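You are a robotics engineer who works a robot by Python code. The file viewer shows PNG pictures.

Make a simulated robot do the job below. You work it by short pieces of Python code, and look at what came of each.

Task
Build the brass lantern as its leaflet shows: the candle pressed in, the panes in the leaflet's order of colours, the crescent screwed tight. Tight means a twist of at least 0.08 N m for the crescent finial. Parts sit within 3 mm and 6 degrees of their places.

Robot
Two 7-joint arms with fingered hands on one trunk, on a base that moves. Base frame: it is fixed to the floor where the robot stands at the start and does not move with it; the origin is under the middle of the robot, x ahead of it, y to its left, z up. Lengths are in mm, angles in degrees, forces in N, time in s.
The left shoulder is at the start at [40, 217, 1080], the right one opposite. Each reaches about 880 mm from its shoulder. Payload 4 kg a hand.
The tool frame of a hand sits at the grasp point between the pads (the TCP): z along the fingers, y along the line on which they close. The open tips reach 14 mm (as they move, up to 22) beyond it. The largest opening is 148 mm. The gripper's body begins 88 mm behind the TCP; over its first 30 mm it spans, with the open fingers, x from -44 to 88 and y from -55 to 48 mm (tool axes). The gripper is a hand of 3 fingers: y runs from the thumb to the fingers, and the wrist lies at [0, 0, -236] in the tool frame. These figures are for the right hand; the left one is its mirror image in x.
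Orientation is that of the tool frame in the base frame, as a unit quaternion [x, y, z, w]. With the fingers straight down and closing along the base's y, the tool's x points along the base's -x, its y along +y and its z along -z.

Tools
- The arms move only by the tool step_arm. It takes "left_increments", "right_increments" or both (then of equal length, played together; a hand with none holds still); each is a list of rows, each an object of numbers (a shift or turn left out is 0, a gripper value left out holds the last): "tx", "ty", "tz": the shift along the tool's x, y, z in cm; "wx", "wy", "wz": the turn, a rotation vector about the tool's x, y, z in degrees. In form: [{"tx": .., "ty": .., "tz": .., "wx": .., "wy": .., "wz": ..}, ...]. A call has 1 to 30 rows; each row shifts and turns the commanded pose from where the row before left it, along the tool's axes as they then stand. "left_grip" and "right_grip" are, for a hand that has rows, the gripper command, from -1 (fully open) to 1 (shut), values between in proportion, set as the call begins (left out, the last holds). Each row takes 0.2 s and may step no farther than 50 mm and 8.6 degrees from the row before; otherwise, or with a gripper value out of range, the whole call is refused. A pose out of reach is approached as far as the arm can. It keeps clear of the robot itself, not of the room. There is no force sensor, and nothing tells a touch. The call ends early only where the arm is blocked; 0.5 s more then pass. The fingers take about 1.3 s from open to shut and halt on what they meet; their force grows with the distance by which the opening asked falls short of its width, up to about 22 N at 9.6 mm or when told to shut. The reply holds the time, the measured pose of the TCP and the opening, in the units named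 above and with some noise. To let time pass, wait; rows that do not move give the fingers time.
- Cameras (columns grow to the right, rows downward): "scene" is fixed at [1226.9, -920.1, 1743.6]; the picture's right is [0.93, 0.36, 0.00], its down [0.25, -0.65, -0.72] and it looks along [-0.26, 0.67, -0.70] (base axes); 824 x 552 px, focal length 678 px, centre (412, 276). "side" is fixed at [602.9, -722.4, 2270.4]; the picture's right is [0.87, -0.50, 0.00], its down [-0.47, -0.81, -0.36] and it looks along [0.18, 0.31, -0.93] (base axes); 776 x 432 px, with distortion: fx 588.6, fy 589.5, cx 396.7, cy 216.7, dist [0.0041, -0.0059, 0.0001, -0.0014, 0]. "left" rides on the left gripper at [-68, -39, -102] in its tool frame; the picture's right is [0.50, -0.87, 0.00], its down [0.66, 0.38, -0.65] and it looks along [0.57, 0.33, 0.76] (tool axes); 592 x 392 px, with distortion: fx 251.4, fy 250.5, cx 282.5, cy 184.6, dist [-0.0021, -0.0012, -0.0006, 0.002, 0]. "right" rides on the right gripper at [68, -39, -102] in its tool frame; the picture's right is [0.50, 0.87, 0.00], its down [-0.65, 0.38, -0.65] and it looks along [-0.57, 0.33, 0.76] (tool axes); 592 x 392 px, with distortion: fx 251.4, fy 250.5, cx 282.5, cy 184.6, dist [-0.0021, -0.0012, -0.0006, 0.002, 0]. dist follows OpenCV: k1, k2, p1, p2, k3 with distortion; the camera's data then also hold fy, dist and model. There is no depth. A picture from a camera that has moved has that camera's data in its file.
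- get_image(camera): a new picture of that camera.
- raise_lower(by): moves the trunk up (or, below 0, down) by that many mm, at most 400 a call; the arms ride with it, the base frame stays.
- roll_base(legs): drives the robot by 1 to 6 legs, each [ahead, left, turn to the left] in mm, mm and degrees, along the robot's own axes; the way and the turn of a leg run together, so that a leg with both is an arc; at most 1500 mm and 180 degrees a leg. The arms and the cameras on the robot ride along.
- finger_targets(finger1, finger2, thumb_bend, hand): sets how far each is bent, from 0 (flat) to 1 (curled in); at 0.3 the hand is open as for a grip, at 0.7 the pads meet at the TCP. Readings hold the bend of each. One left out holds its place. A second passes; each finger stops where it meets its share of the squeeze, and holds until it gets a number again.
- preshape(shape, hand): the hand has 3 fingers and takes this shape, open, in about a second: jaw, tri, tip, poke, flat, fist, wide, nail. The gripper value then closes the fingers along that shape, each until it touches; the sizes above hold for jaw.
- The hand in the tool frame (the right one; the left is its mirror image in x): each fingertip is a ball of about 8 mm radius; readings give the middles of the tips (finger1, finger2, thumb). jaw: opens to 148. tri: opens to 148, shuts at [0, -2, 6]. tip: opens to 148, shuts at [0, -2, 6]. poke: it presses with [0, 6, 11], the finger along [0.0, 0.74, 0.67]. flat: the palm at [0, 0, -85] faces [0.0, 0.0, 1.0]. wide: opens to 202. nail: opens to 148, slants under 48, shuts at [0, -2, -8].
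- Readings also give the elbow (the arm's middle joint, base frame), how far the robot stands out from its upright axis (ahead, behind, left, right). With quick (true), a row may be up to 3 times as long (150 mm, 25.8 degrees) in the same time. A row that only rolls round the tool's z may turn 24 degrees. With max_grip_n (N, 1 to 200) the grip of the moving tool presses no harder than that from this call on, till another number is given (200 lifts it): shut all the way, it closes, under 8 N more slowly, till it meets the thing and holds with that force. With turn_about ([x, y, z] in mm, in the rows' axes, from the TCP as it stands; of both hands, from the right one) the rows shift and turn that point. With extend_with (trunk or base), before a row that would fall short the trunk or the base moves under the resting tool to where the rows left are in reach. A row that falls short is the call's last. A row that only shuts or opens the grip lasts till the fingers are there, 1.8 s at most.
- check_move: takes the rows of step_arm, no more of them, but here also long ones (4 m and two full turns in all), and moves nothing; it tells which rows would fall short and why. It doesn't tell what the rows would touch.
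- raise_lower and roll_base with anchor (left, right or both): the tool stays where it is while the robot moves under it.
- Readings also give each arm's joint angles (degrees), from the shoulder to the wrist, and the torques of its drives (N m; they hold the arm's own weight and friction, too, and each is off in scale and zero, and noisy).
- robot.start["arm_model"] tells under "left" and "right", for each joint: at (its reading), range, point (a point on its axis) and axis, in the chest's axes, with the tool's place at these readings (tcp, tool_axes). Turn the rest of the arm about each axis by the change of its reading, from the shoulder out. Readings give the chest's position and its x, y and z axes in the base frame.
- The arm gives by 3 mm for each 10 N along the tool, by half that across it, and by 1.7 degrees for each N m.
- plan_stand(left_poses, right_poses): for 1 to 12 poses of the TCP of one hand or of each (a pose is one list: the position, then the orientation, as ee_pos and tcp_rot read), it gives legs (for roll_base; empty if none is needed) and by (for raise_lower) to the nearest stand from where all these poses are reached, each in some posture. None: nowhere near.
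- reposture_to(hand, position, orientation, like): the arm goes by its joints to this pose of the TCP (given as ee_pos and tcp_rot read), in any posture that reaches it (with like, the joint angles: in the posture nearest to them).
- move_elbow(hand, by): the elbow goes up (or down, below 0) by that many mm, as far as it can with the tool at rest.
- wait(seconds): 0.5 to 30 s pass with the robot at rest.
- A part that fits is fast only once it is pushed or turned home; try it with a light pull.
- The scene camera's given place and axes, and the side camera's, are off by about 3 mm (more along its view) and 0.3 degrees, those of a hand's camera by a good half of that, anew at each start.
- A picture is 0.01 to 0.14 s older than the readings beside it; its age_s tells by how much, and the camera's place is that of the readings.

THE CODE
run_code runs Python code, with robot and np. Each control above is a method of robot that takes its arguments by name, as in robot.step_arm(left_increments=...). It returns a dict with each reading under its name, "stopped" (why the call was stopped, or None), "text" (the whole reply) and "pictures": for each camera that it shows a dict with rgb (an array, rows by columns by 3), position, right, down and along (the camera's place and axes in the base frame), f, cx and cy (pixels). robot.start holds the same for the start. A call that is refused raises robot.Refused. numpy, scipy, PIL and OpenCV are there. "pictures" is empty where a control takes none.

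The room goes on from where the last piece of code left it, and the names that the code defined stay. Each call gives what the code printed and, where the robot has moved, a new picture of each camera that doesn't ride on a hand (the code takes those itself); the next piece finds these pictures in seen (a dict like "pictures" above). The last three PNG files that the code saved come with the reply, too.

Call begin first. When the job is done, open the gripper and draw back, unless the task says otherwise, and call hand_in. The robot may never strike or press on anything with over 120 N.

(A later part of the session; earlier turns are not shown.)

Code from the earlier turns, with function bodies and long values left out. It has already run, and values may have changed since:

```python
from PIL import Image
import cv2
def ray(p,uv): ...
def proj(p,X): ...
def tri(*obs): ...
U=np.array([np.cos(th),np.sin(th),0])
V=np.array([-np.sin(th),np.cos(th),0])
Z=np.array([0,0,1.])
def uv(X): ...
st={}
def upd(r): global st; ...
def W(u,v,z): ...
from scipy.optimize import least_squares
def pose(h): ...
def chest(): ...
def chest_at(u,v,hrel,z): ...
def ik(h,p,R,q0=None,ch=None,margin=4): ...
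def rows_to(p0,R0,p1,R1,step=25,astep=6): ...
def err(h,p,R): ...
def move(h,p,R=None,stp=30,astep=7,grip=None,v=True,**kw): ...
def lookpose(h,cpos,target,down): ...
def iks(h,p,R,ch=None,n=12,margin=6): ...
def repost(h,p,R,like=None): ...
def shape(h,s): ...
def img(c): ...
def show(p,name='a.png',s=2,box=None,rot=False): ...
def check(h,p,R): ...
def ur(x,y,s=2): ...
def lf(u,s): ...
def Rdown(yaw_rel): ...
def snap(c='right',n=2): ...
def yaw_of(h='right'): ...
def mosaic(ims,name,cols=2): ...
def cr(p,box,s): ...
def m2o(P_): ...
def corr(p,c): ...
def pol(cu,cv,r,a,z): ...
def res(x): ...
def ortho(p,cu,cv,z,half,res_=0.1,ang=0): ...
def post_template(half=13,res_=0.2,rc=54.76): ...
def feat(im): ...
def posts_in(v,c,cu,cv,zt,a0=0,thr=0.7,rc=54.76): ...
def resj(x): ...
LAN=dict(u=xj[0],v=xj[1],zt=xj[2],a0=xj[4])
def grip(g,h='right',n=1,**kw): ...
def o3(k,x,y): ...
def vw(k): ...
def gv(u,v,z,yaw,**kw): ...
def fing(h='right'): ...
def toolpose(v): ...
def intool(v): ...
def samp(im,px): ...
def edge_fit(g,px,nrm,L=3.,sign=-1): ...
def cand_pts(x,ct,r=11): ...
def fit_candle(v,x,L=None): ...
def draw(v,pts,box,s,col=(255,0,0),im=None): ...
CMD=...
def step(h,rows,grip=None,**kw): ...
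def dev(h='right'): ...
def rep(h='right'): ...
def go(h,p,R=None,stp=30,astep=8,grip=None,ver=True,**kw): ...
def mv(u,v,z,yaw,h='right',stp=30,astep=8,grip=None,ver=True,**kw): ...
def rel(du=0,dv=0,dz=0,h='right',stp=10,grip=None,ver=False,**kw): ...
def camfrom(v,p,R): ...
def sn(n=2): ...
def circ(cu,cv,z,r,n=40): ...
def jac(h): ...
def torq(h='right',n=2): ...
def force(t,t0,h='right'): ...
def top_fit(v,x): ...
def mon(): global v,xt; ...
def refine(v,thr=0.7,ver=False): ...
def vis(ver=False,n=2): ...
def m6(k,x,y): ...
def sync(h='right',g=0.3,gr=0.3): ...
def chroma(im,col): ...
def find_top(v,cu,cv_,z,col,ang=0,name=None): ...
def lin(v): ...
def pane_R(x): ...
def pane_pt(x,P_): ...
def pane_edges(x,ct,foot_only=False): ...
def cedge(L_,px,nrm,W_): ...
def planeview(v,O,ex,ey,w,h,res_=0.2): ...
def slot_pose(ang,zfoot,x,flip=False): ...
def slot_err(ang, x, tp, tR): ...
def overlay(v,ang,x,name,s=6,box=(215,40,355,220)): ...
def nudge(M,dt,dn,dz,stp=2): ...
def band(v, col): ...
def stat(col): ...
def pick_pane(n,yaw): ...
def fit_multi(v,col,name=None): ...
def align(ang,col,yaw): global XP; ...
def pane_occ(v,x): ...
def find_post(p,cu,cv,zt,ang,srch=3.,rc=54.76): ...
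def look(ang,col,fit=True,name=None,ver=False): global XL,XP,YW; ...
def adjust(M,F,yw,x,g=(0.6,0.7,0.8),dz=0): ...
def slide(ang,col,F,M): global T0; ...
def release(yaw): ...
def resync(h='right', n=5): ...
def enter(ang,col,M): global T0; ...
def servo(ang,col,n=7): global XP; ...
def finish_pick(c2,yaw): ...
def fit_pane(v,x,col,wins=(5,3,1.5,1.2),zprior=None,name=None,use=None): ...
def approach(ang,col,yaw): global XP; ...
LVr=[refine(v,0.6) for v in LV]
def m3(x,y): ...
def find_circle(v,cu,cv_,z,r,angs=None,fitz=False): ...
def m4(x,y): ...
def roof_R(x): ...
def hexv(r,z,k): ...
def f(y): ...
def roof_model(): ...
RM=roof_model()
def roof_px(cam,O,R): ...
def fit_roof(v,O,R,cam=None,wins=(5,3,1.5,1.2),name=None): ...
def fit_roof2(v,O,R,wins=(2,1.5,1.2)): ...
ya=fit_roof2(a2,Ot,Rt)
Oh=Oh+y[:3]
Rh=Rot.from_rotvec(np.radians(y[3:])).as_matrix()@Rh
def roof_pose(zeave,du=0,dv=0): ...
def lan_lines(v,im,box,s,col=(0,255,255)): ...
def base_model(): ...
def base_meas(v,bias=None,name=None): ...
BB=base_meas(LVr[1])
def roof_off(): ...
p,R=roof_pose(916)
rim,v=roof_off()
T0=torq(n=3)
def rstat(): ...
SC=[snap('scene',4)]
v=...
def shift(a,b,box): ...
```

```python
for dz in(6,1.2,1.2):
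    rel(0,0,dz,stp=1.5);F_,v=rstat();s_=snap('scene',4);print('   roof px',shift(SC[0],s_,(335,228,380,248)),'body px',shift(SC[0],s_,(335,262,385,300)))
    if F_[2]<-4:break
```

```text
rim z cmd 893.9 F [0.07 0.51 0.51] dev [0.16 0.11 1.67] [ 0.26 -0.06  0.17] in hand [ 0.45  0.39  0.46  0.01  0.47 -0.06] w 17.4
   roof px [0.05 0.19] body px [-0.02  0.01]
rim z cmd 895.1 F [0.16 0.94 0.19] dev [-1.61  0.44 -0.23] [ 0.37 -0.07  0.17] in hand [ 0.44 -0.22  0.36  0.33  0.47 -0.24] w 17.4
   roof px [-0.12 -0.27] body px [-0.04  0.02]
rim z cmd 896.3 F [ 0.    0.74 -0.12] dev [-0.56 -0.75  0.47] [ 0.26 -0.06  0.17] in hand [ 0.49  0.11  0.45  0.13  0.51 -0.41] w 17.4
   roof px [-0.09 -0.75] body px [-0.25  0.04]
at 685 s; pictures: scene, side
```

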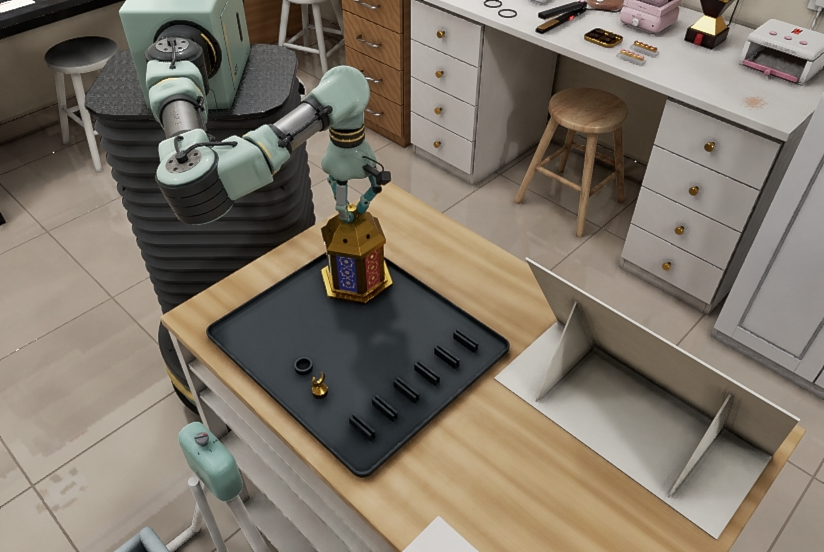

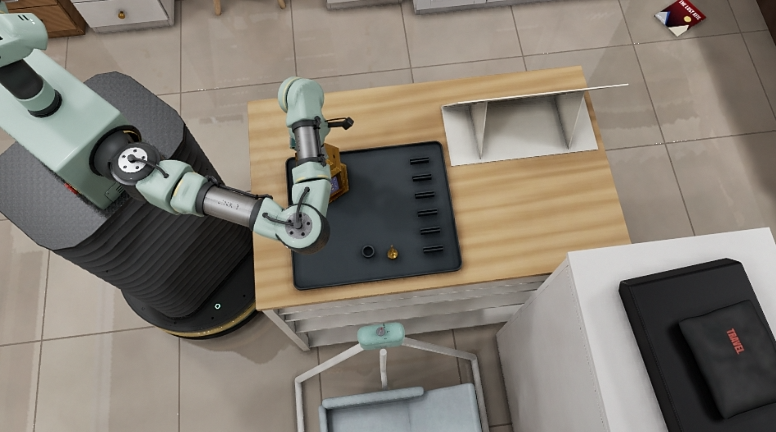

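```python
rel(0,0,-3.2,stp=1);F_,v=rstat()
grip(1,max_grip_n=5);upd(robot.wait(seconds=0.5));rel(0,0,0.8)
grip(0.55);upd(robot.wait(seconds=0.5));fing()
rel(0,0,40,stp=8);s_=snap('scene',4);print('   roof px',shift(SC[0],s_,(335,228,380,248)),'body px',shift(SC[0],s_,(335,262,385,300)))
grip(-1);KV=[]
for y in(240,360,120):
    mv(715,265.5,1005,y);sync();upd(robot.wait(seconds=0.5));KV.append(sn(3))
mosaic([cr(v,(170,0,400,230),3.4) for v in KV],'a.png',2)
for v in KV:print(find_circle(v,715,265.5,967.5,11))
```

```text
rim z cmd 893.1 F [ 0.29 -0.    1.84] dev [-0.34  1.53  1.37] [ 0.26 -0.06  0.17] in hand [ 0.58  0.36  0.37  0.01  0.47 -0.44] w 17.4
w 32.6 [[21.2, 12.3, 6.2], [-21.2, 12.8, 5.9], [0.5, -23.7, 6.5]] [0.61, 0.61, 0.61] at [716.81 265.66 967.3 ]
   roof px [0.2  0.11] body px [-0.21  0.03]
r cmd [ 715.   265.5 1005. ] dev [ 1.13 -0.78  1.8 ] [ 0.01  0.11 -0.03] q [  94.   77.  -75.  123. -128.  132.  -15.] elb z 1168.8 w 146.5
r cmd [ 715.   265.5 1005. ] dev [0.43 0.33 1.6 ] [0.35 0.32 0.1 ] q [ 103.   77.  -86.  123. -124.  127. -133.] elb z 1179.6 w 146.5
r cmd [ 715.   265.5 1005. ] dev [-0.36 -0.11  1.8 ] [-0.05  0.1   0.2 ] q [  82.   76.  -62.  123. -133.  139.  101.] elb z 1150.9 w 146.5
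(array([715.3 , 265.25, 967.5 ]), np.float64(0.6002939411814366))
(array([715.47, 265.11, 967.5 ]), np.float64(0.5261211329740929))
(array([715.72, 264.56, 967.5 ]), np.float64(0.38644208253535206))
at 709 s; pictures: scene, side, a.png
```

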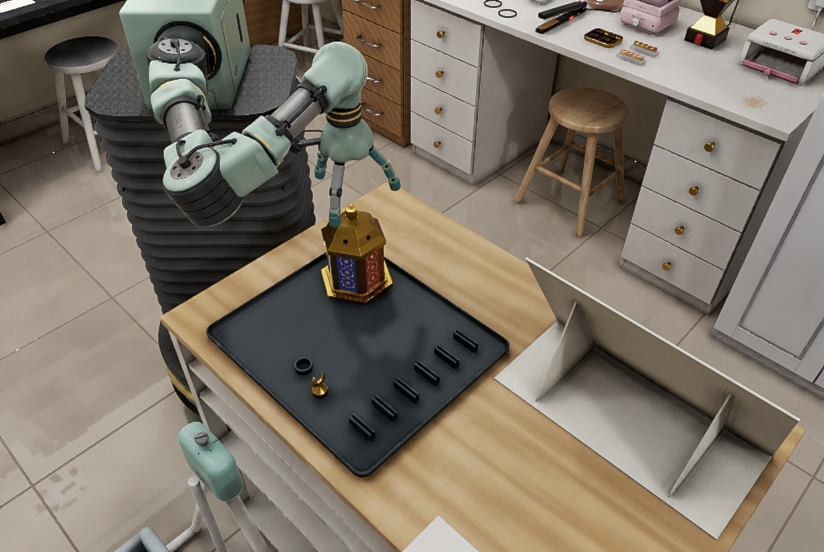

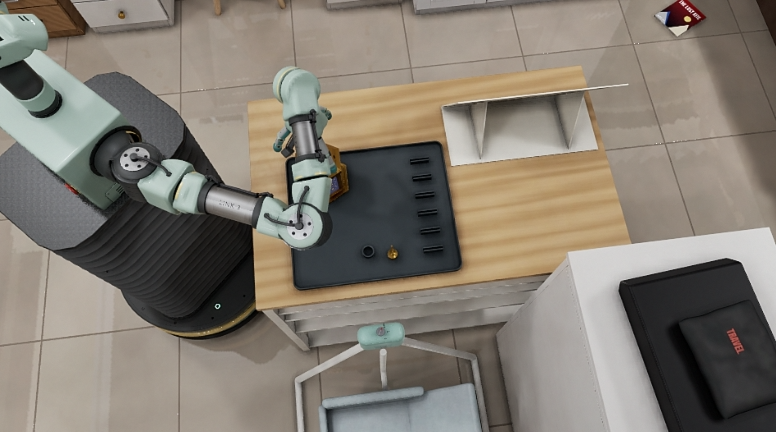

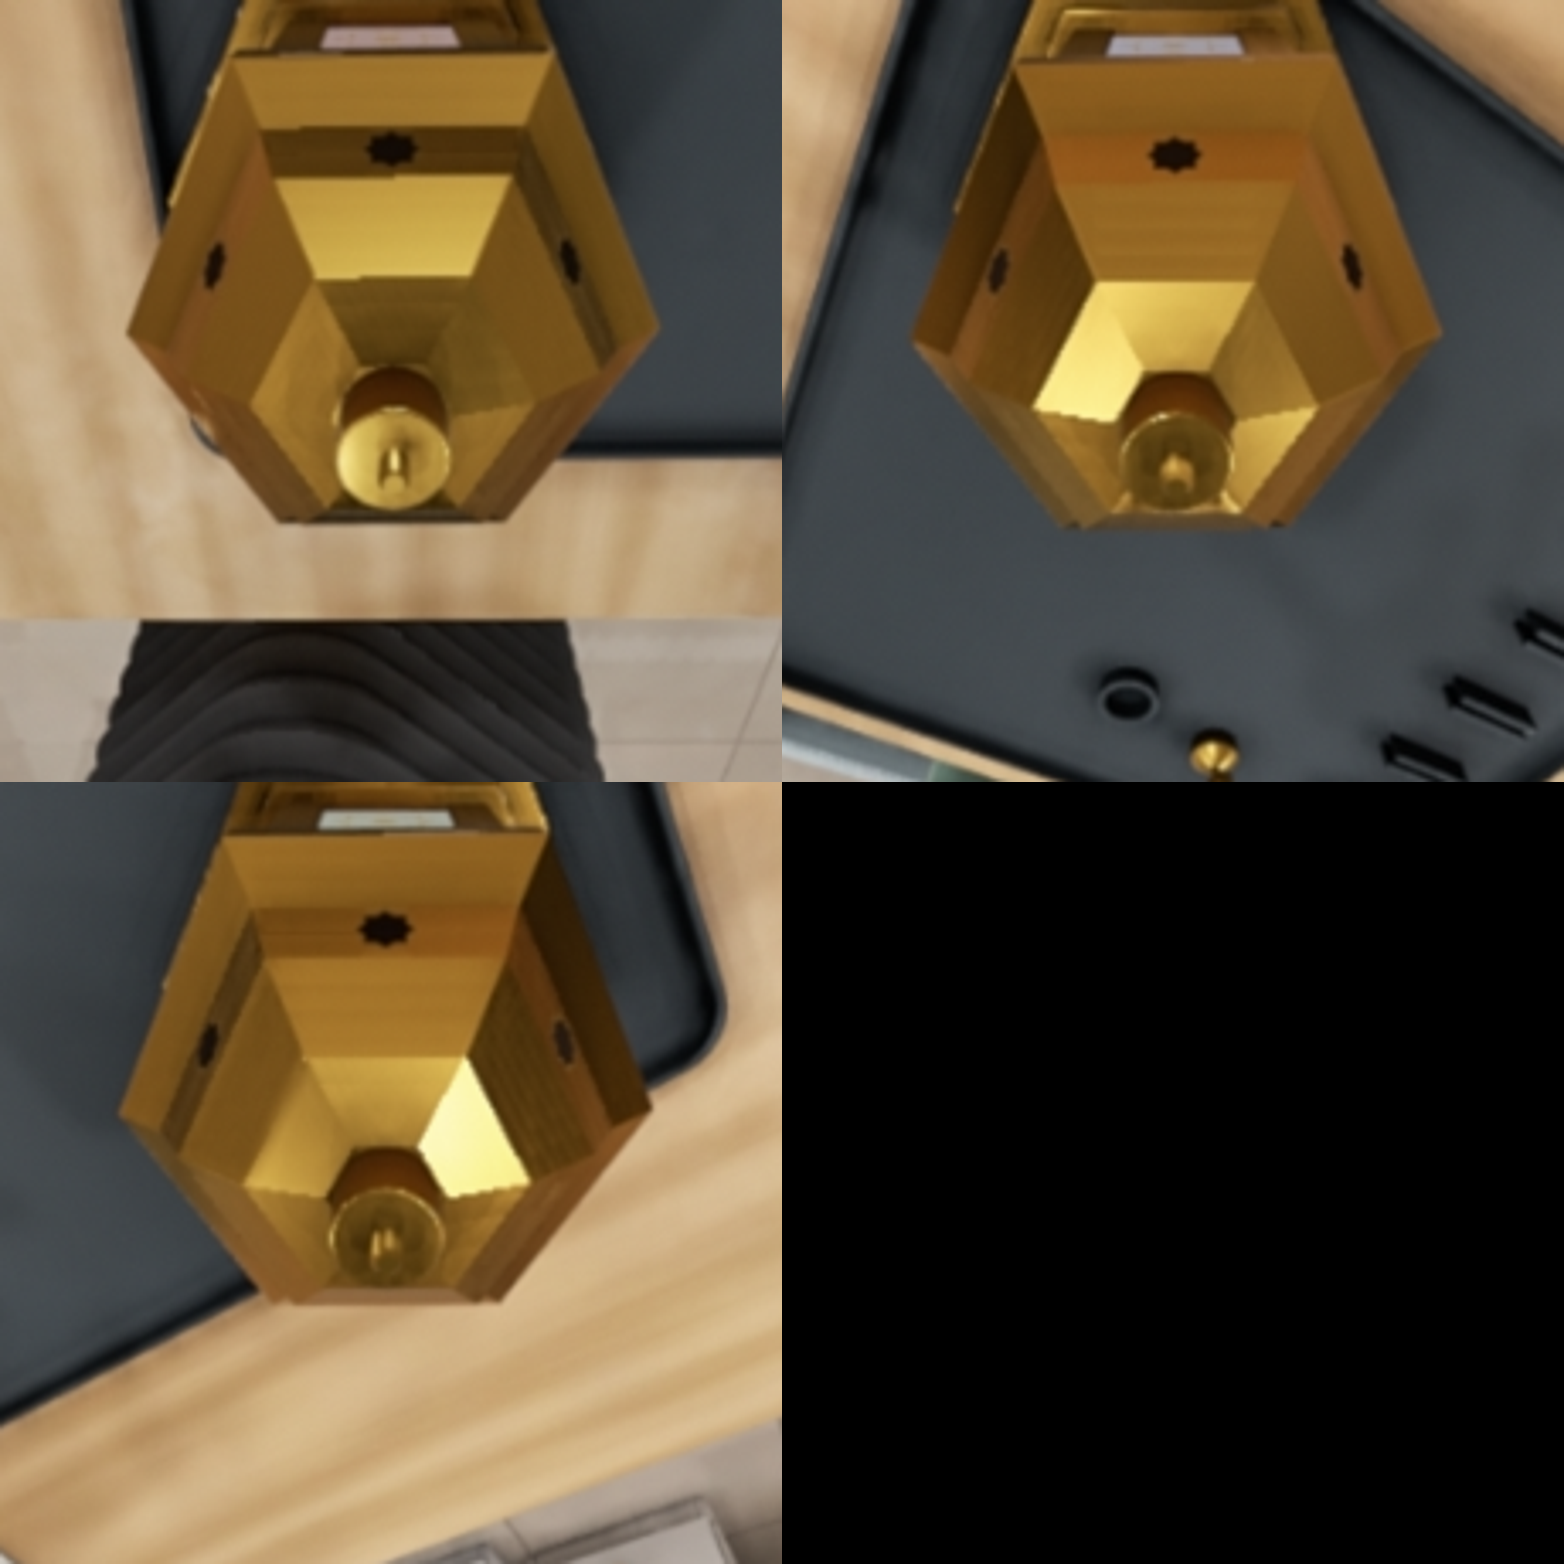

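```python
KNOB=np.array([715.5,265.0,967.5])
mv(830,120,1010,150,ver=False);sync()
FV=[]
for y in(150,270,360):
    mv(879,30,875,y);sync();upd(robot.wait(seconds=0.5));FV.append(sn(3))
mv(879,30,920,240);
p,R=lookpose('right',W(1035,30,885),W(879,30,830),Z);print(uv(p),[uv(p+R@np.array(t))[2].round() for t in st['right_fingertips']])
mosaic([cr(v,(245,80,335,180),6) for v in FV],'a.png',3)
check('right',p+Z*15,R)
```

```text
r cmd [879.  30. 875.] dev [0.96 0.96 1.1 ] [0.09 0.08 0.18] q [  72.   95.  -81.   83. -117.   98.   34.] elb z 1156.0 w 146.5
r cmd [879.  30. 875.] dev [0.36 0.59 0.4 ] [ 0.31  0.18 -0.12] q [  62.   95.  -72.   83. -115.   96.  -86.] elb z 1157.2 w 146.5
r cmd [879.  30. 875.] dev [1.24 1.08 0.1 ] [ 0.    0.   -0.06] q [   6.  102.  -31.   83.  -96.   80. -171.] elb z 1213.8 w 146.5
r cmd [879.  30. 920.] dev [0.48 1.84 0.2 ] [ 0.11 -0.01 -0.03] q [ 10. 106. -31.  84. -97.  86. -54.] elb z 1231.4 w 146.5
[917.22  30.67 834.74] [np.float64(810.0), np.float64(869.0), np.float64(810.0)]
right hand would fall short: row 2 (row 2: joint 1 at its end (1 is at the shoulder); short by 28.0 mm and 10.0 degrees; no clear posture reaches the last pose from here; it does with the base 0.0 mm ahead and -100.0 to the left; it does with the tool turned by [-5.0, -29.0, -4.0] degrees about the base axes; with extend_with the robot looks for a place from which the rows are in reach)
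right fingertips at the last pose, as now bent (base frame): [[857.0, -413.0, 825.0], [787.0, -305.0, 885.0], [913.0, -282.0, 826.0]]
at 727 s; pictures: scene, side, a.png
```

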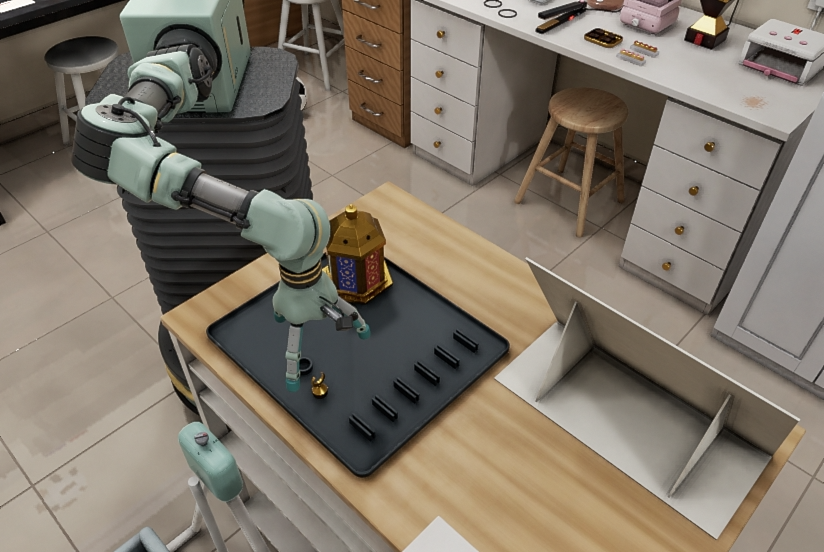

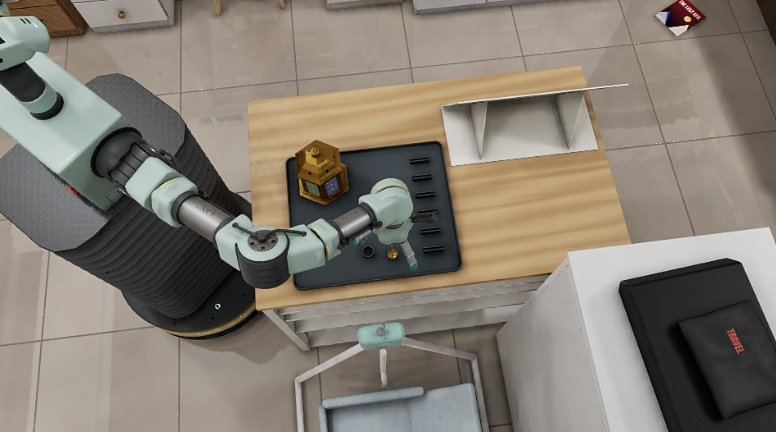

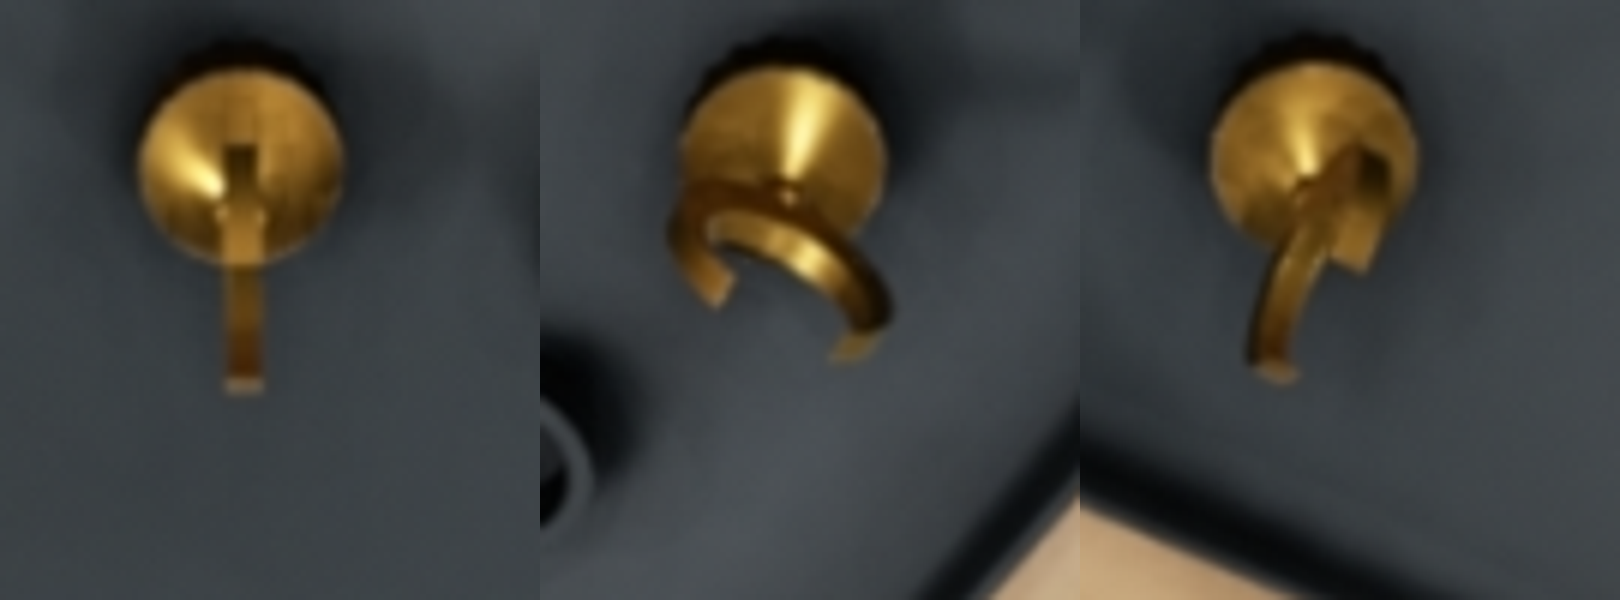

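```python
def mf(x,y):return np.array([245+(x%540)/6,80+y/6])
def fit_circ_multi(views,x,angs,wins=(3,1.5,1.2)):
    P3=lambda y,A,dr=0:np.array([pol(y[0],y[1],y[3]+dr,a_,y[2]) for a_ in A])
    for W_ in wins:
        ob=[]
        for v,A in zip(views,angs):
            o=proj(v,P3(x,A));n=proj(v,P3(x,A,0.5))-o;n/=np.linalg.norm(n,axis=1)[:,None];e,w=cedge(lin(v),o,n,W_);ob.append((v,A,e,n))
        s=least_squares(lambda y:np.concatenate([((proj(v,P3(y,A))-e)*n).sum(1) for v,A,e,n in ob]),x,loss='soft_l1',f_scale=0.25);x=s.x
    return x,np.median(abs(s.fun))
X,e=tri((FV[0],mf(241,165)),(FV[1],mf(785,163)),(FV[2],mf(1314,157)));print(uv(X),e)
FC,e=fit_circ_multi(FV,np.r_[uv(X),12],[np.arange(-100,101,10)+(y-60+180) for y in(150,270,360)]);print(FC,e)
for nme,o in[('tip+v',[(0,244,388),(1,718,297),(2,1355,265)]),('tip-v',[(0,242,258),(1,852,353),(2,1275,376)]),('inner bottom',[(1,790,247),(2,1305,262)])]:
    X,e=tri(*[(FV[k],mf(x,y)) for k,x,y in o]);print(nme,uv(X),e)
for k,pt in[(0,(240,41)),(1,(785,36)),(2,(1315,33))]:
    o,d=ray(FV[k],mf(*pt));c=W(FC[0],FC[1],0);from scipy.optimize import brentq
    t=brentq(lambda t:np.linalg.norm((o+d*t-c)[:2])-FC[3],100,np.dot((c-o)[:2],d[:2])/np.dot(d[:2],d[:2]));print('cap foot z',(o+d*t)[2])
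i=planeview(FV[1],W(FC[0],FC[1],835),V,-Z,25,(-10,55),0.08);Image.fromarray(i).save('a.png')
```

```text
[878.89  30.33 793.58] [0.62 0.52 0.73]
[878.83  30.46 796.59  12.89] 0.31594516759772273
tip+v [878.77  38.16 835.58] [0.47 0.18 0.32]
tip-v [879.04  22.1  834.82] [0.81 0.52 1.05]
inner bottom [878.8   28.41 816.52] [0.99 0.99]
cap foot z 786.1422430557836
cap foot z 784.2789766310183
cap foot z 784.5292166663683
at 727 s; pictures: a.png
```

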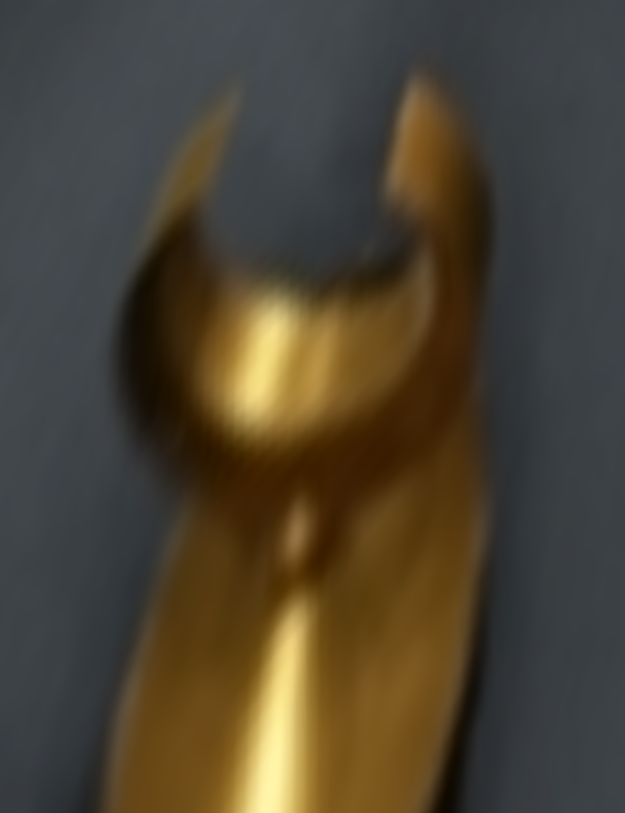

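```python
upd(robot.move_elbow(hand='right',by=-50));rep()
GO=np.array([-0.2,0.2,0])
gv(FC[0],FC[1],860,240,grip=0.35);sync();upd(robot.wait(seconds=0.5));a=sn(3)
near=lambda y:np.arange(-100,101,10)+(y-60+180)
c,e=find_circle(a,FC[0],FC[1],796.3,12.85,near(240));print(c,e)
gv(c[0],c[1],825,240,stp=8);sync();upd(robot.wait(seconds=0.5));a=sn(3)
c,e=find_circle(a,c[0],c[1],796.3,12.85,near(240));print(c,e)
gv(c[0],c[1],806,240,stp=5);T0=torq(n=3)
for k in range(8):
    rel(0,0,-1.3,stp=1);F_=force(torq(),T0);print(CMD['right'][0][2].round(1),F_,dev()[0],st['right_fingertips'])
    if F_[2]>1.8:break
a=sn(3);print(find_circle(a,c[0],c[1],796.3,12.85,near(240)));show(a,'a.png',4.5,(170,70,400,270))
```

```text
r cmd [879.  30. 920.] dev [0.94 2.03 0.7 ] [ 0.1  -0.24  0.12] q [  36.   98.  -44.   84. -114.  100.  -58.] elb z 1184.0 w 146.5
r cmd [879.1   30.54 860.  ] dev [0.84 0.74 1.5 ] [-0.01 -0.11  0.12] q [  34.   96.  -51.   83. -109.   89.  -53.] elb z 1170.0 w 88.4
[878.67  29.9  796.3 ] 0.2085699603536834
r cmd [878.95  29.97 825.  ] dev [ 1.04  0.67 -0.2 ] [-0.01 -0.11  0.12] q [  33.   94.  -54.   81. -106.   82.  -51.] elb z 1157.2 w 49.5
[878.44  31.26 796.3 ] 0.2741824101290228
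r cmd [878.71  31.33 806.  ] dev [ 0.13 -0.31  0.5 ] [-0.01 -0.11  0.12] q [  32.   93.  -55.   81. -106.   79.  -50.] elb z 1149.0 w 49.5
804.7 [-0.24 -0.13  0.29] [ 0.08  1.08 -0.1 ] [[28.4, 16.4, 5.5], [-28.6, 15.7, 5.5], [-0.5, -31.2, 5.9]]
803.4 [-0.08 -0.03  0.83] [0.68 1.45 1.3 ] [[28.4, 16.4, 5.5], [-28.6, 15.7, 5.5], [-0.5, -31.2, 5.9]]
802.1 [-0.13 -0.16  0.76] [0.11 2.29 0.5 ] [[28.4, 16.4, 5.5], [-28.6, 15.7, 5.5], [-0.5, -31.2, 5.9]]
800.8 [-0.09 -0.09  0.54] [-0.29  0.16  1.4 ] [[28.4, 16.4, 5.5], [-28.6, 15.7, 5.5], [-0.5, -31.2, 5.9]]
799.5 [-0.04 -0.13  0.53] [1.92 1.11 1.8 ] [[28.4, 16.4, 5.5], [-28.6, 15.7, 5.5], [-0.5, -31.2, 5.9]]
798.2 [-0.11 -0.02  0.74] [0.47 0.16 0.1 ] [[28.4, 16.4, 5.5], [-28.6, 15.7, 5.5], [-0.5, -31.2, 5.9]]
796.9 [-0.32 -0.36  2.59] [-0.3  0.7  2.9] [[28.4, 16.4, 5.5], [-27.4, 16.0, 6.1], [-0.5, -31.2, 5.9]]
(array([880.72,  30.59, 796.3 ]), np.float64(0.20931493105295365))
at 747 s; pictures: scene, side, a.png
```

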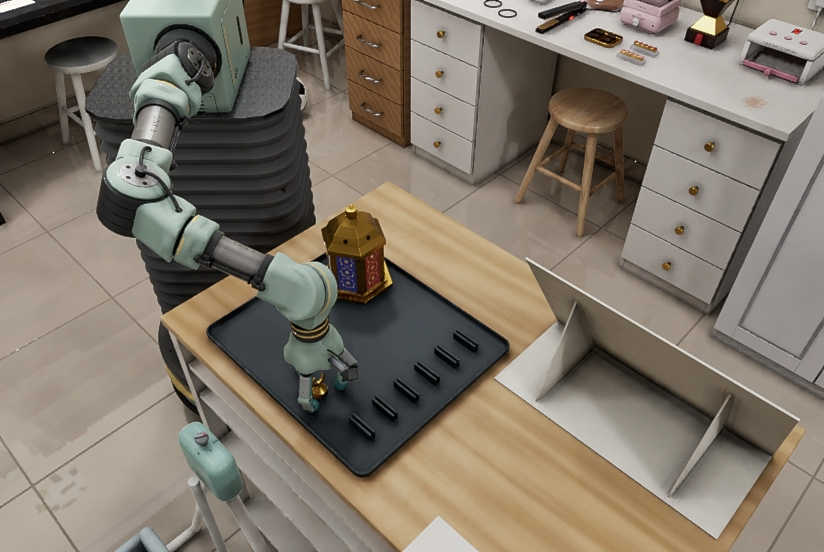

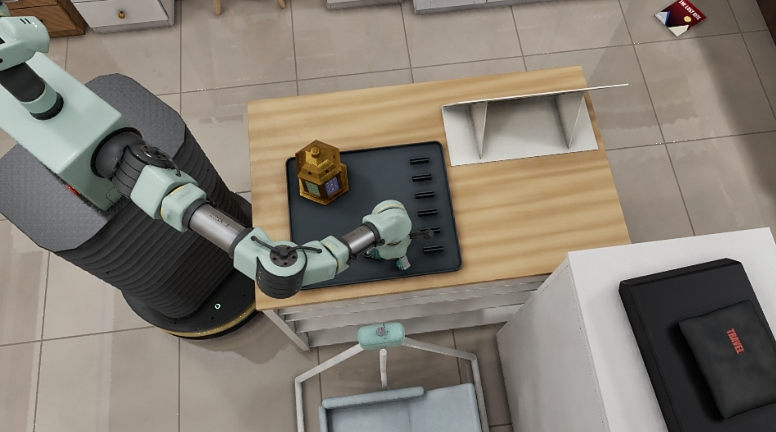

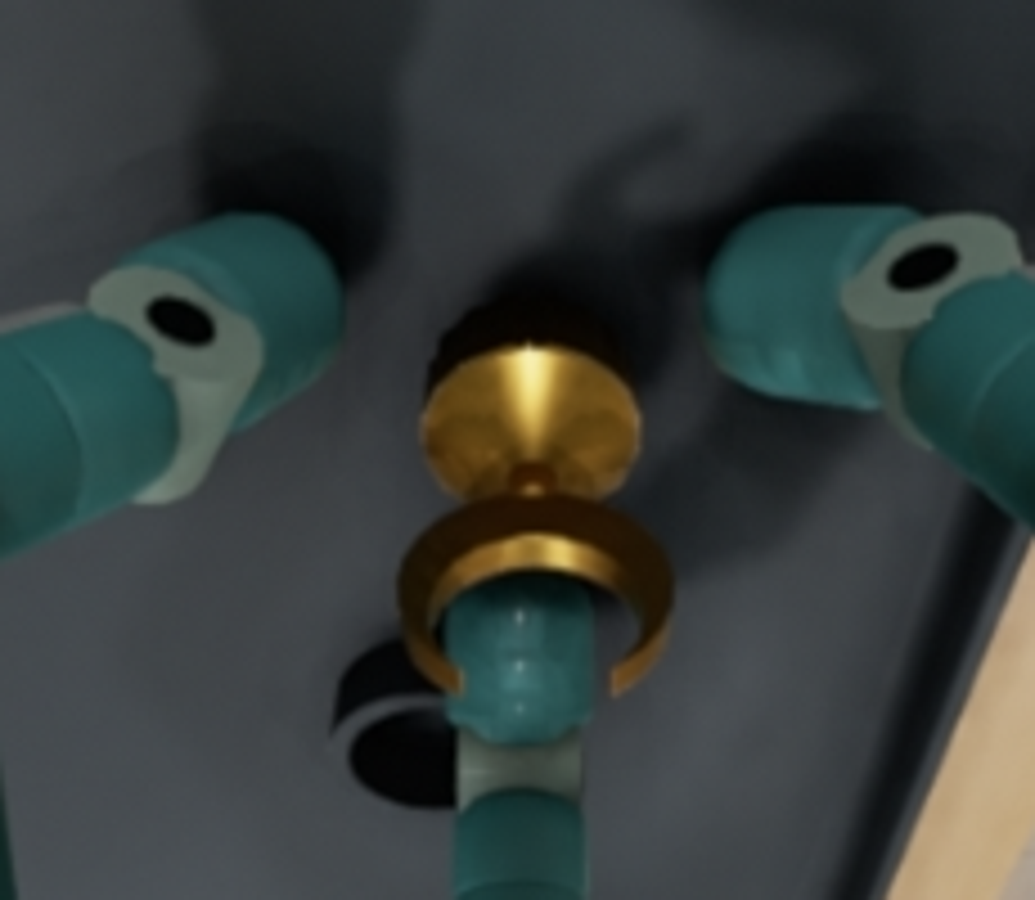

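```python
rel(0,0,1.8,stp=1);upd(robot.wait(seconds=0.5));a=sn(3);c,e=find_circle(a,879.5,30.8,796.3,12.85,near(240));print(c,e)
gv(c[0],c[1],798.6,240,stp=1);upd(robot.wait(seconds=0.5));f0=sn(3);print(find_circle(f0,c[0],c[1],796.3,12.85,near(240)))
grip(1,max_grip_n=5);upd(robot.wait(seconds=1));fing();f1=sn(3)
grip(1,max_grip_n=14);upd(robot.wait(seconds=0.5));fing();f2=sn(3)
rel(0,0,16,stp=4);upd(robot.wait(seconds=0.5));fing();f3=sn(3)
mosaic([cr(v,(235,115,340,235),6) for v in(f0,f1,f2,f3)],'a.png',2)
```

```text
[879.71  30.18 796.3 ] 0.33122642384659384
r cmd [879.98  30.25 798.6 ] dev [-0.58  1.77  0.9 ] [ 0.11 -0.01  0.12] q [  31.   92.  -56.   80. -106.   78.  -50.] elb z 1143.9 w 47.7
(array([879.82,  30.44, 796.3 ]), np.float64(0.37672346102182014))
w 20.6 [[15.5, 10.0, 5.3], [-16.7, 9.9, 5.6], [0.2, -17.2, 5.3]] [0.64, 0.64, 0.65] at [879.48  31.84 799.4 ]
w 20.4 [[15.5, 10.0, 5.3], [-14.2, 9.3, 5.2], [0.0, -15.3, 4.6]] [0.64, 0.65, 0.65] at [879.48  31.84 799.4 ]
w 20.0 [[15.6, 9.3, 5.8], [-15.5, 8.6, 5.4], [0.0, -15.3, 4.6]] [0.64, 0.65, 0.65] at [880.71  32.26 814.6 ]
at 754 s; pictures: scene, side, a.png
```

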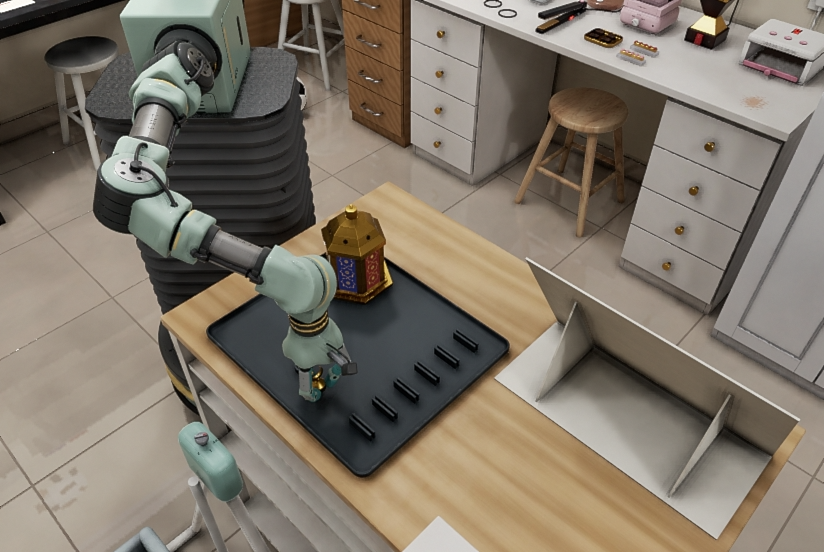

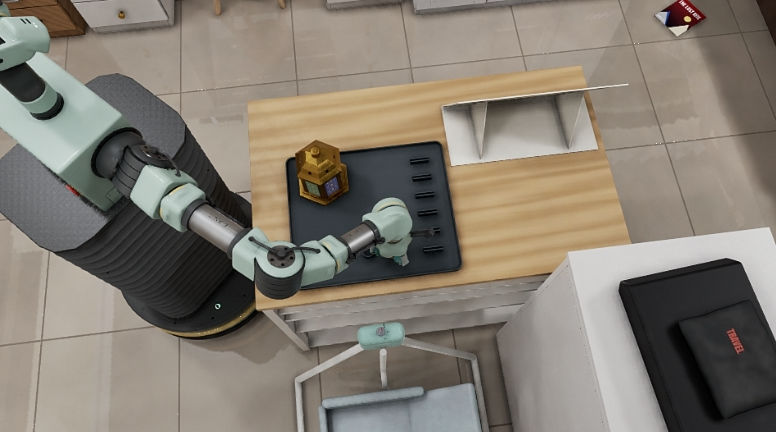

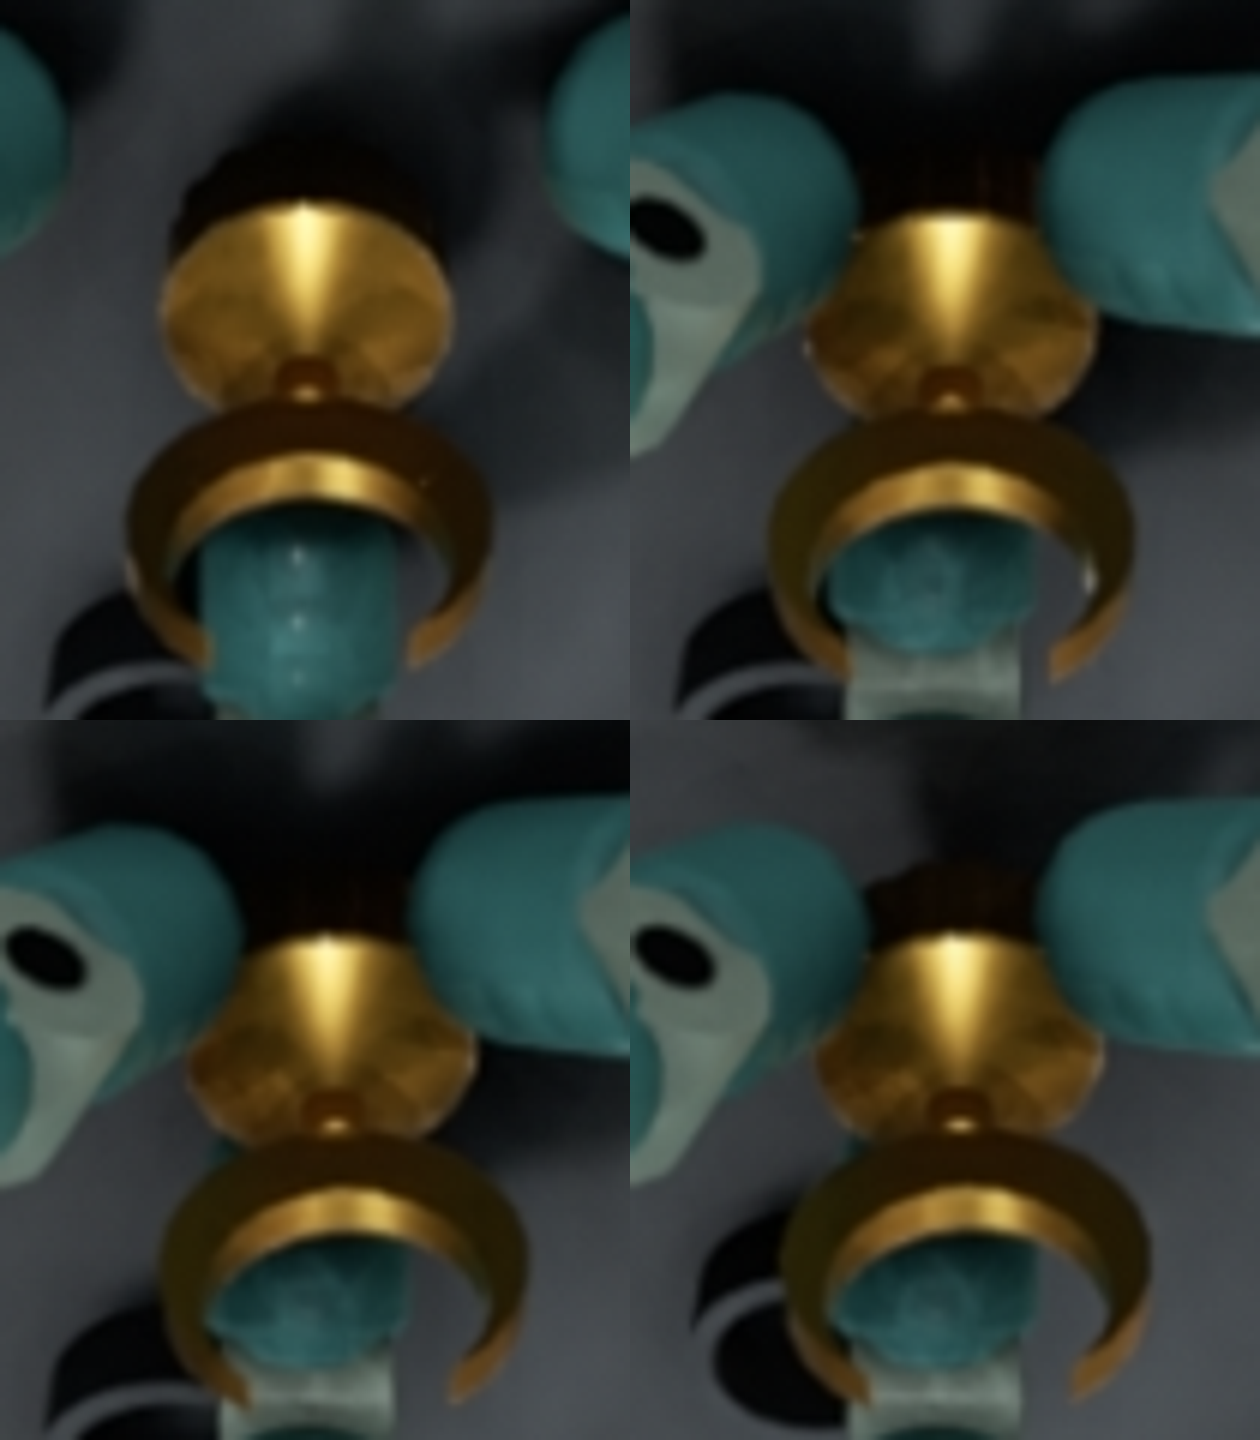

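```python
def cap_in_tool(v,x0_):
    ct=intool(v);L_=lin(v);A=np.radians(np.r_[np.linspace(-22,22,7),np.linspace(88,125,5),-np.linspace(88,125,5)]-30);x=np.array(x0_,float)
    P3=lambda y,dr=0:np.c_[y[0]+(12.85+dr)*np.cos(A),y[1]+(12.85+dr)*np.sin(A),np.full(len(A),x0_[2])]
    for W_ in(4,2,1.2):
        o=proj(ct,P3(x));n=proj(ct,P3(x,0.5))-o;n/=np.linalg.norm(n,axis=1)[:,None];e,w=cedge(L_,o,n,W_)
        s=least_squares(lambda y:((proj(ct,P3(y))-e)*n).sum(1),x[:2],loss='soft_l1',f_scale=0.25);x[:2]=s.x
    return x,np.median(abs(s.fun))
for v in(f0,f1,f2,f3):print(cap_in_tool(v,[0,1.5,2.3]))
rel(0,0,60,stp=12);mv(860,90,1030,280,stp=20);sync()
mv(KNOB[0],KNOB[1],1030,360,stp=20);sync();upd(robot.wait(seconds=0.5));v=sn(3)
CAP,e=cap_in_tool(v,[0,2,2.3]);print(CAP,e)
def roof_world(v,face,c0,wins=(3,2,1.2)):
    # roof centre and turn in the frame of view v; face = direction of the face that looks at the camera
    L_=lin(v)**0.7;y=np.array([c0[0],c0[1],904.5,0.])
    P_=lambda y:roof_px(v,W(y[0],y[1],y[2]),np.array([pol(0,0,1,face+y[3],0),pol(0,0,1,face+y[3]+90,0),Z]).T)
    m=np.ones(len(RM[0]),bool);m[-14:]=False
    for W_ in wins:
        o,n=P_(y);e,w=cedge(L_,o,n,W_);s=least_squares(lambda y:np.r_[((P_(y)[0]-e)*n).sum(1)[m],np.repeat((y[2]-904.5)*0.25,6)],y,loss='soft_l1',f_scale=0.25);y=s.x
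    return y,np.median(abs(s.fun))
for k,fc in zip(KV,(0,120,240)):print('ref',*roof_world(k,fc,KNOB))
print('now',*roof_world(v,120,KNOB),find_circle(v,*KNOB,11,np.arange(60,181,10)))
show(v,'a.png',4.5,(170,0,400,240))
```

```text
(array([-0.57,  0.08,  2.3 ]), np.float64(0.17141202845921305))
(array([-0.65,  1.71,  2.3 ]), np.float64(0.18167048399957916))
(array([-0.64,  2.52,  2.3 ]), np.float64(0.23530292969770966))
(array([-0.47,  2.37,  2.3 ]), np.float64(0.13043615493214794))
r cmd [ 860.   90. 1030.] dev [-1.53  1.27  1.7 ] [-0.03  0.11 -0.01] q [  47.   87.  -20.   88. -163.  159. -124.] elb z 1147.2 w 19.6
r cmd [ 715.5  265.  1030. ] dev [-2.07  0.41  1.3 ] [ 0.41  0.   -0.21] q [  91.   75.  -66.  121. -133.  143. -142.] elb z 1162.0 w 19.5
[-0.37  2.06  2.3 ] 0.22377425424432873
ref [715.81 265.2  904.92   0.44] 0.21640962818110043
ref [715.45 265.48 905.62   0.79] 0.2811309028996334
ref [715.55 263.93 905.92   0.49] 0.2814494844993828
now [716.61 265.31 905.56   0.85] 0.26175965906223564 (array([716.62, 264.83, 967.5 ]), np.float64(0.20560117643182146))
at 763 s; pictures: scene, side, a.png
```

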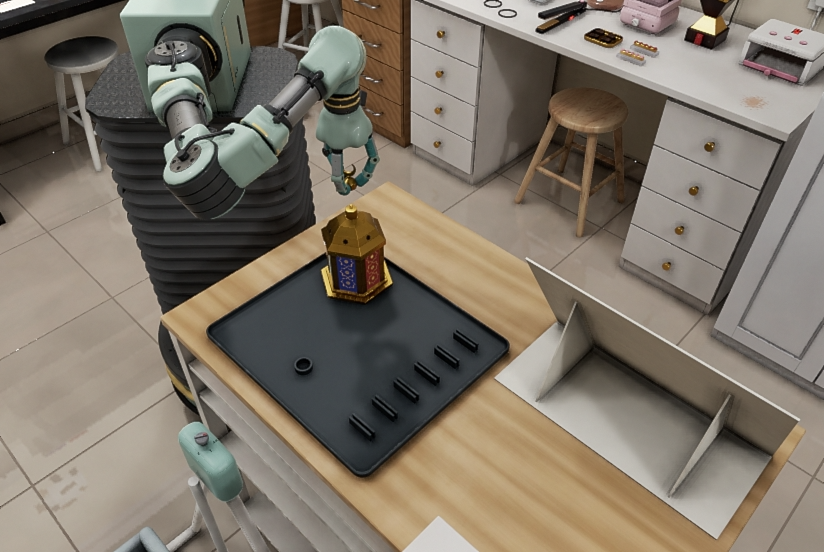

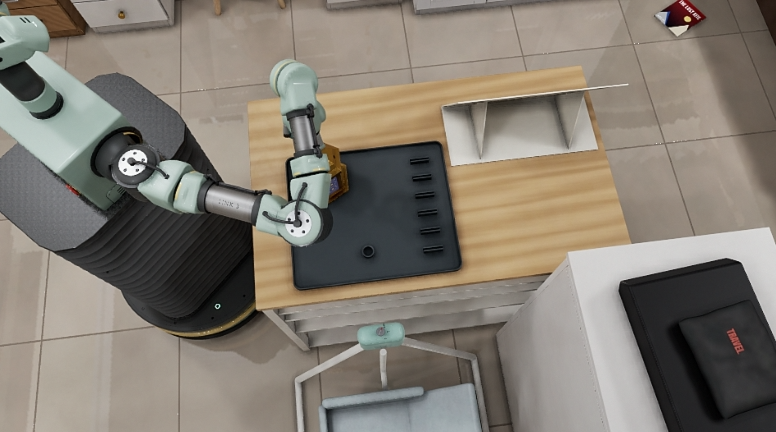

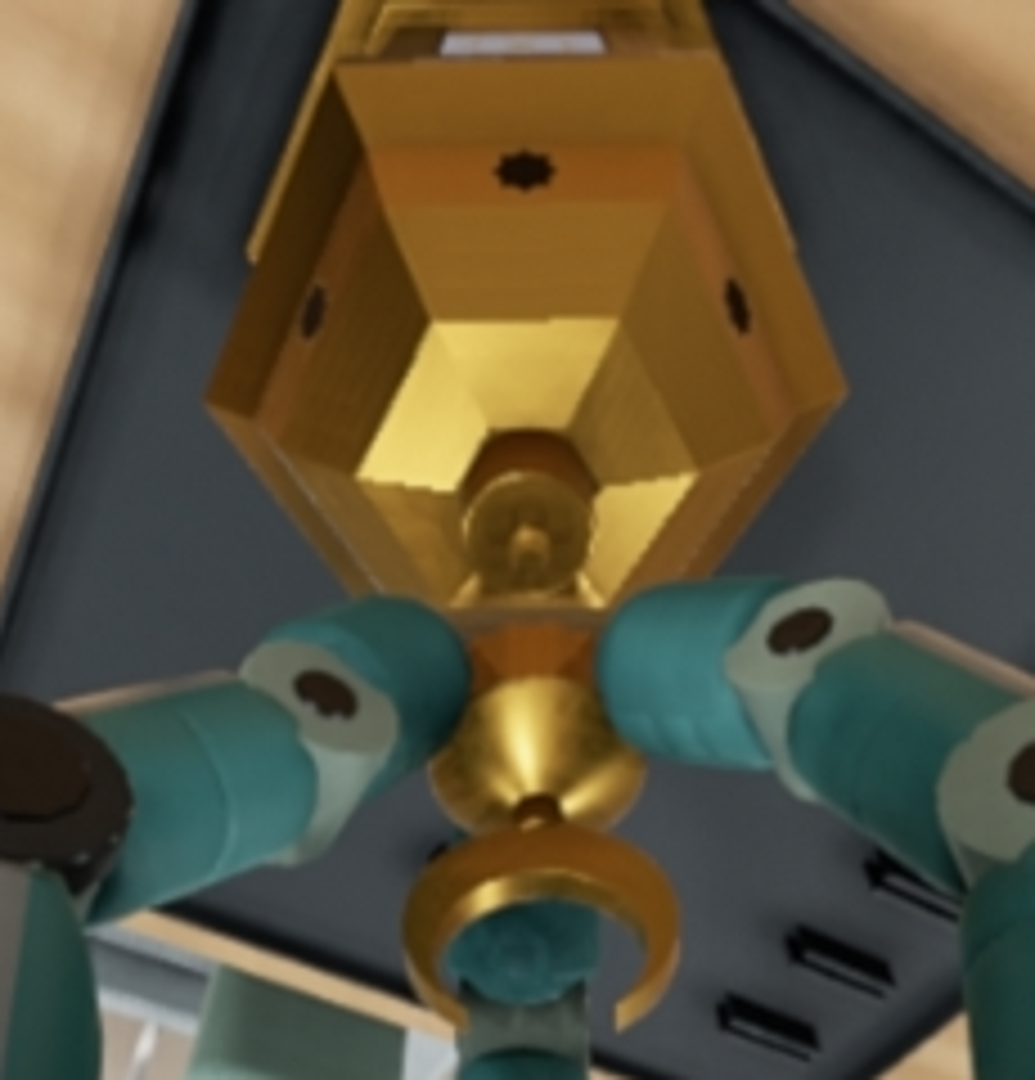

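```python
CAP=np.array([-0.3,2.05,2.3])
def fin_off():
    upd(robot.wait(seconds=0.5));v=sn(3);p,R=CMD['right'];y,e=roof_world(v,120,KN2);k,e2=find_circle(v,y[0],y[1],y[2]+62.2,11,np.arange(80,161,8))
    c=uv(p+R@CAP);print('cap',c,'roof',y,'knob',k,'off',c[:2]-y[:2],c[:2]-k[:2],'cap in hand',cap_in_tool(v,CAP)[0]);return c[:2]-(y[:2]+k[:2])/2,v,y
KN2=np.array([716.6,265.1]);t=uv(W(716.6,265.1,0)-Rdown(360)@CAP)
mv(t[0],t[1],1006,360,stp=6);d,v,y=fin_off()
rel(-d[0]*0.8,-d[1]*0.8,-7,stp=3);d,v,y=fin_off()
rel(-d[0]*0.7,-d[1]*0.7,-3,stp=2);d,v,y=fin_off()
T0=torq(n=3);show(v,'a.png',4.5,(170,30,400,260))
for k in range(12):
    rel(0,0,-1.2,stp=1);F_=force(torq(),T0);print(CMD['right'][0][2].round(1),F_,dev()[0])
    if F_[2]>1.8:break
d,v,y=fin_off();mosaic([cr(v,(200,80,380,240),4.5),cr(snap('scene',4),(320,165,385,235),10)],'b.png')
```

```text
r cmd [ 714.55  265.4  1006.  ] dev [ 0.84 -1.76  1.  ] [ 0.25 -0.03 -0.21] q [  87.   76.  -66.  122. -132.  138. -139.] elb z 1151.9 w 19.6
cap [ 716.6  265.1 1003.7] roof [713.79 264.81 905.25   0.93] knob [713.71 264.36 967.45] off [2.81 0.29] [2.89 0.74] cap in hand [-0.54  2.05  2.3 ]
cap [714.32 264.69 996.7 ] roof [714.31 264.46 904.18   0.93] knob [716.01 264.06 966.38] off [0.01 0.23] [-1.69  0.62] cap in hand [-0.63  2.06  2.3 ]
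cap [714.91 264.39 993.7 ] roof [714.26 264.41 904.65   0.86] knob [716.17 264.3  966.85] off [ 0.65 -0.02] [-1.26  0.09] cap in hand [-0.57  2.04  2.3 ]
994.8 [ 0.01  0.12 -1.01] [ 0.51 -1.15  2.  ]
993.6 [-0.12  0.14 -0.99] [0.84 0.62 1.9 ]
992.4 [-0.18  0.12 -0.76] [ 1.67 -0.55  0.6 ]
991.2 [ 0.04  0.19 -0.79] [ 0.5  -0.62  1.7 ]
990.0 [-0.24  0.55 -0.66] [0.25 0.47 0.6 ]
988.8 [-0.14  0.22 -0.47] [2.24 0.13 1.2 ]
987.6 [-0.32  0.66 -1.05] [ 1.6  -1.67  1.3 ]
986.4 [-0.24  0.44 -1.76] [0.63 0.85 1.3 ]
985.2 [-0.21  0.54 -0.36] [ 2.16 -0.45  1.6 ]
984.0 [ 0.6  -1.21  2.84] [ 1.99 -0.3   2.5 ]
cap [714.91 264.39 981.7 ] roof [714.57 265.04 903.87   0.77] knob [714.75 264.18 966.07] off [ 0.33 -0.65] [0.16 0.21] cap in hand [-0.61  2.45  2.3 ]
at 792 s; pictures: scene, side, a.png, b.png
```

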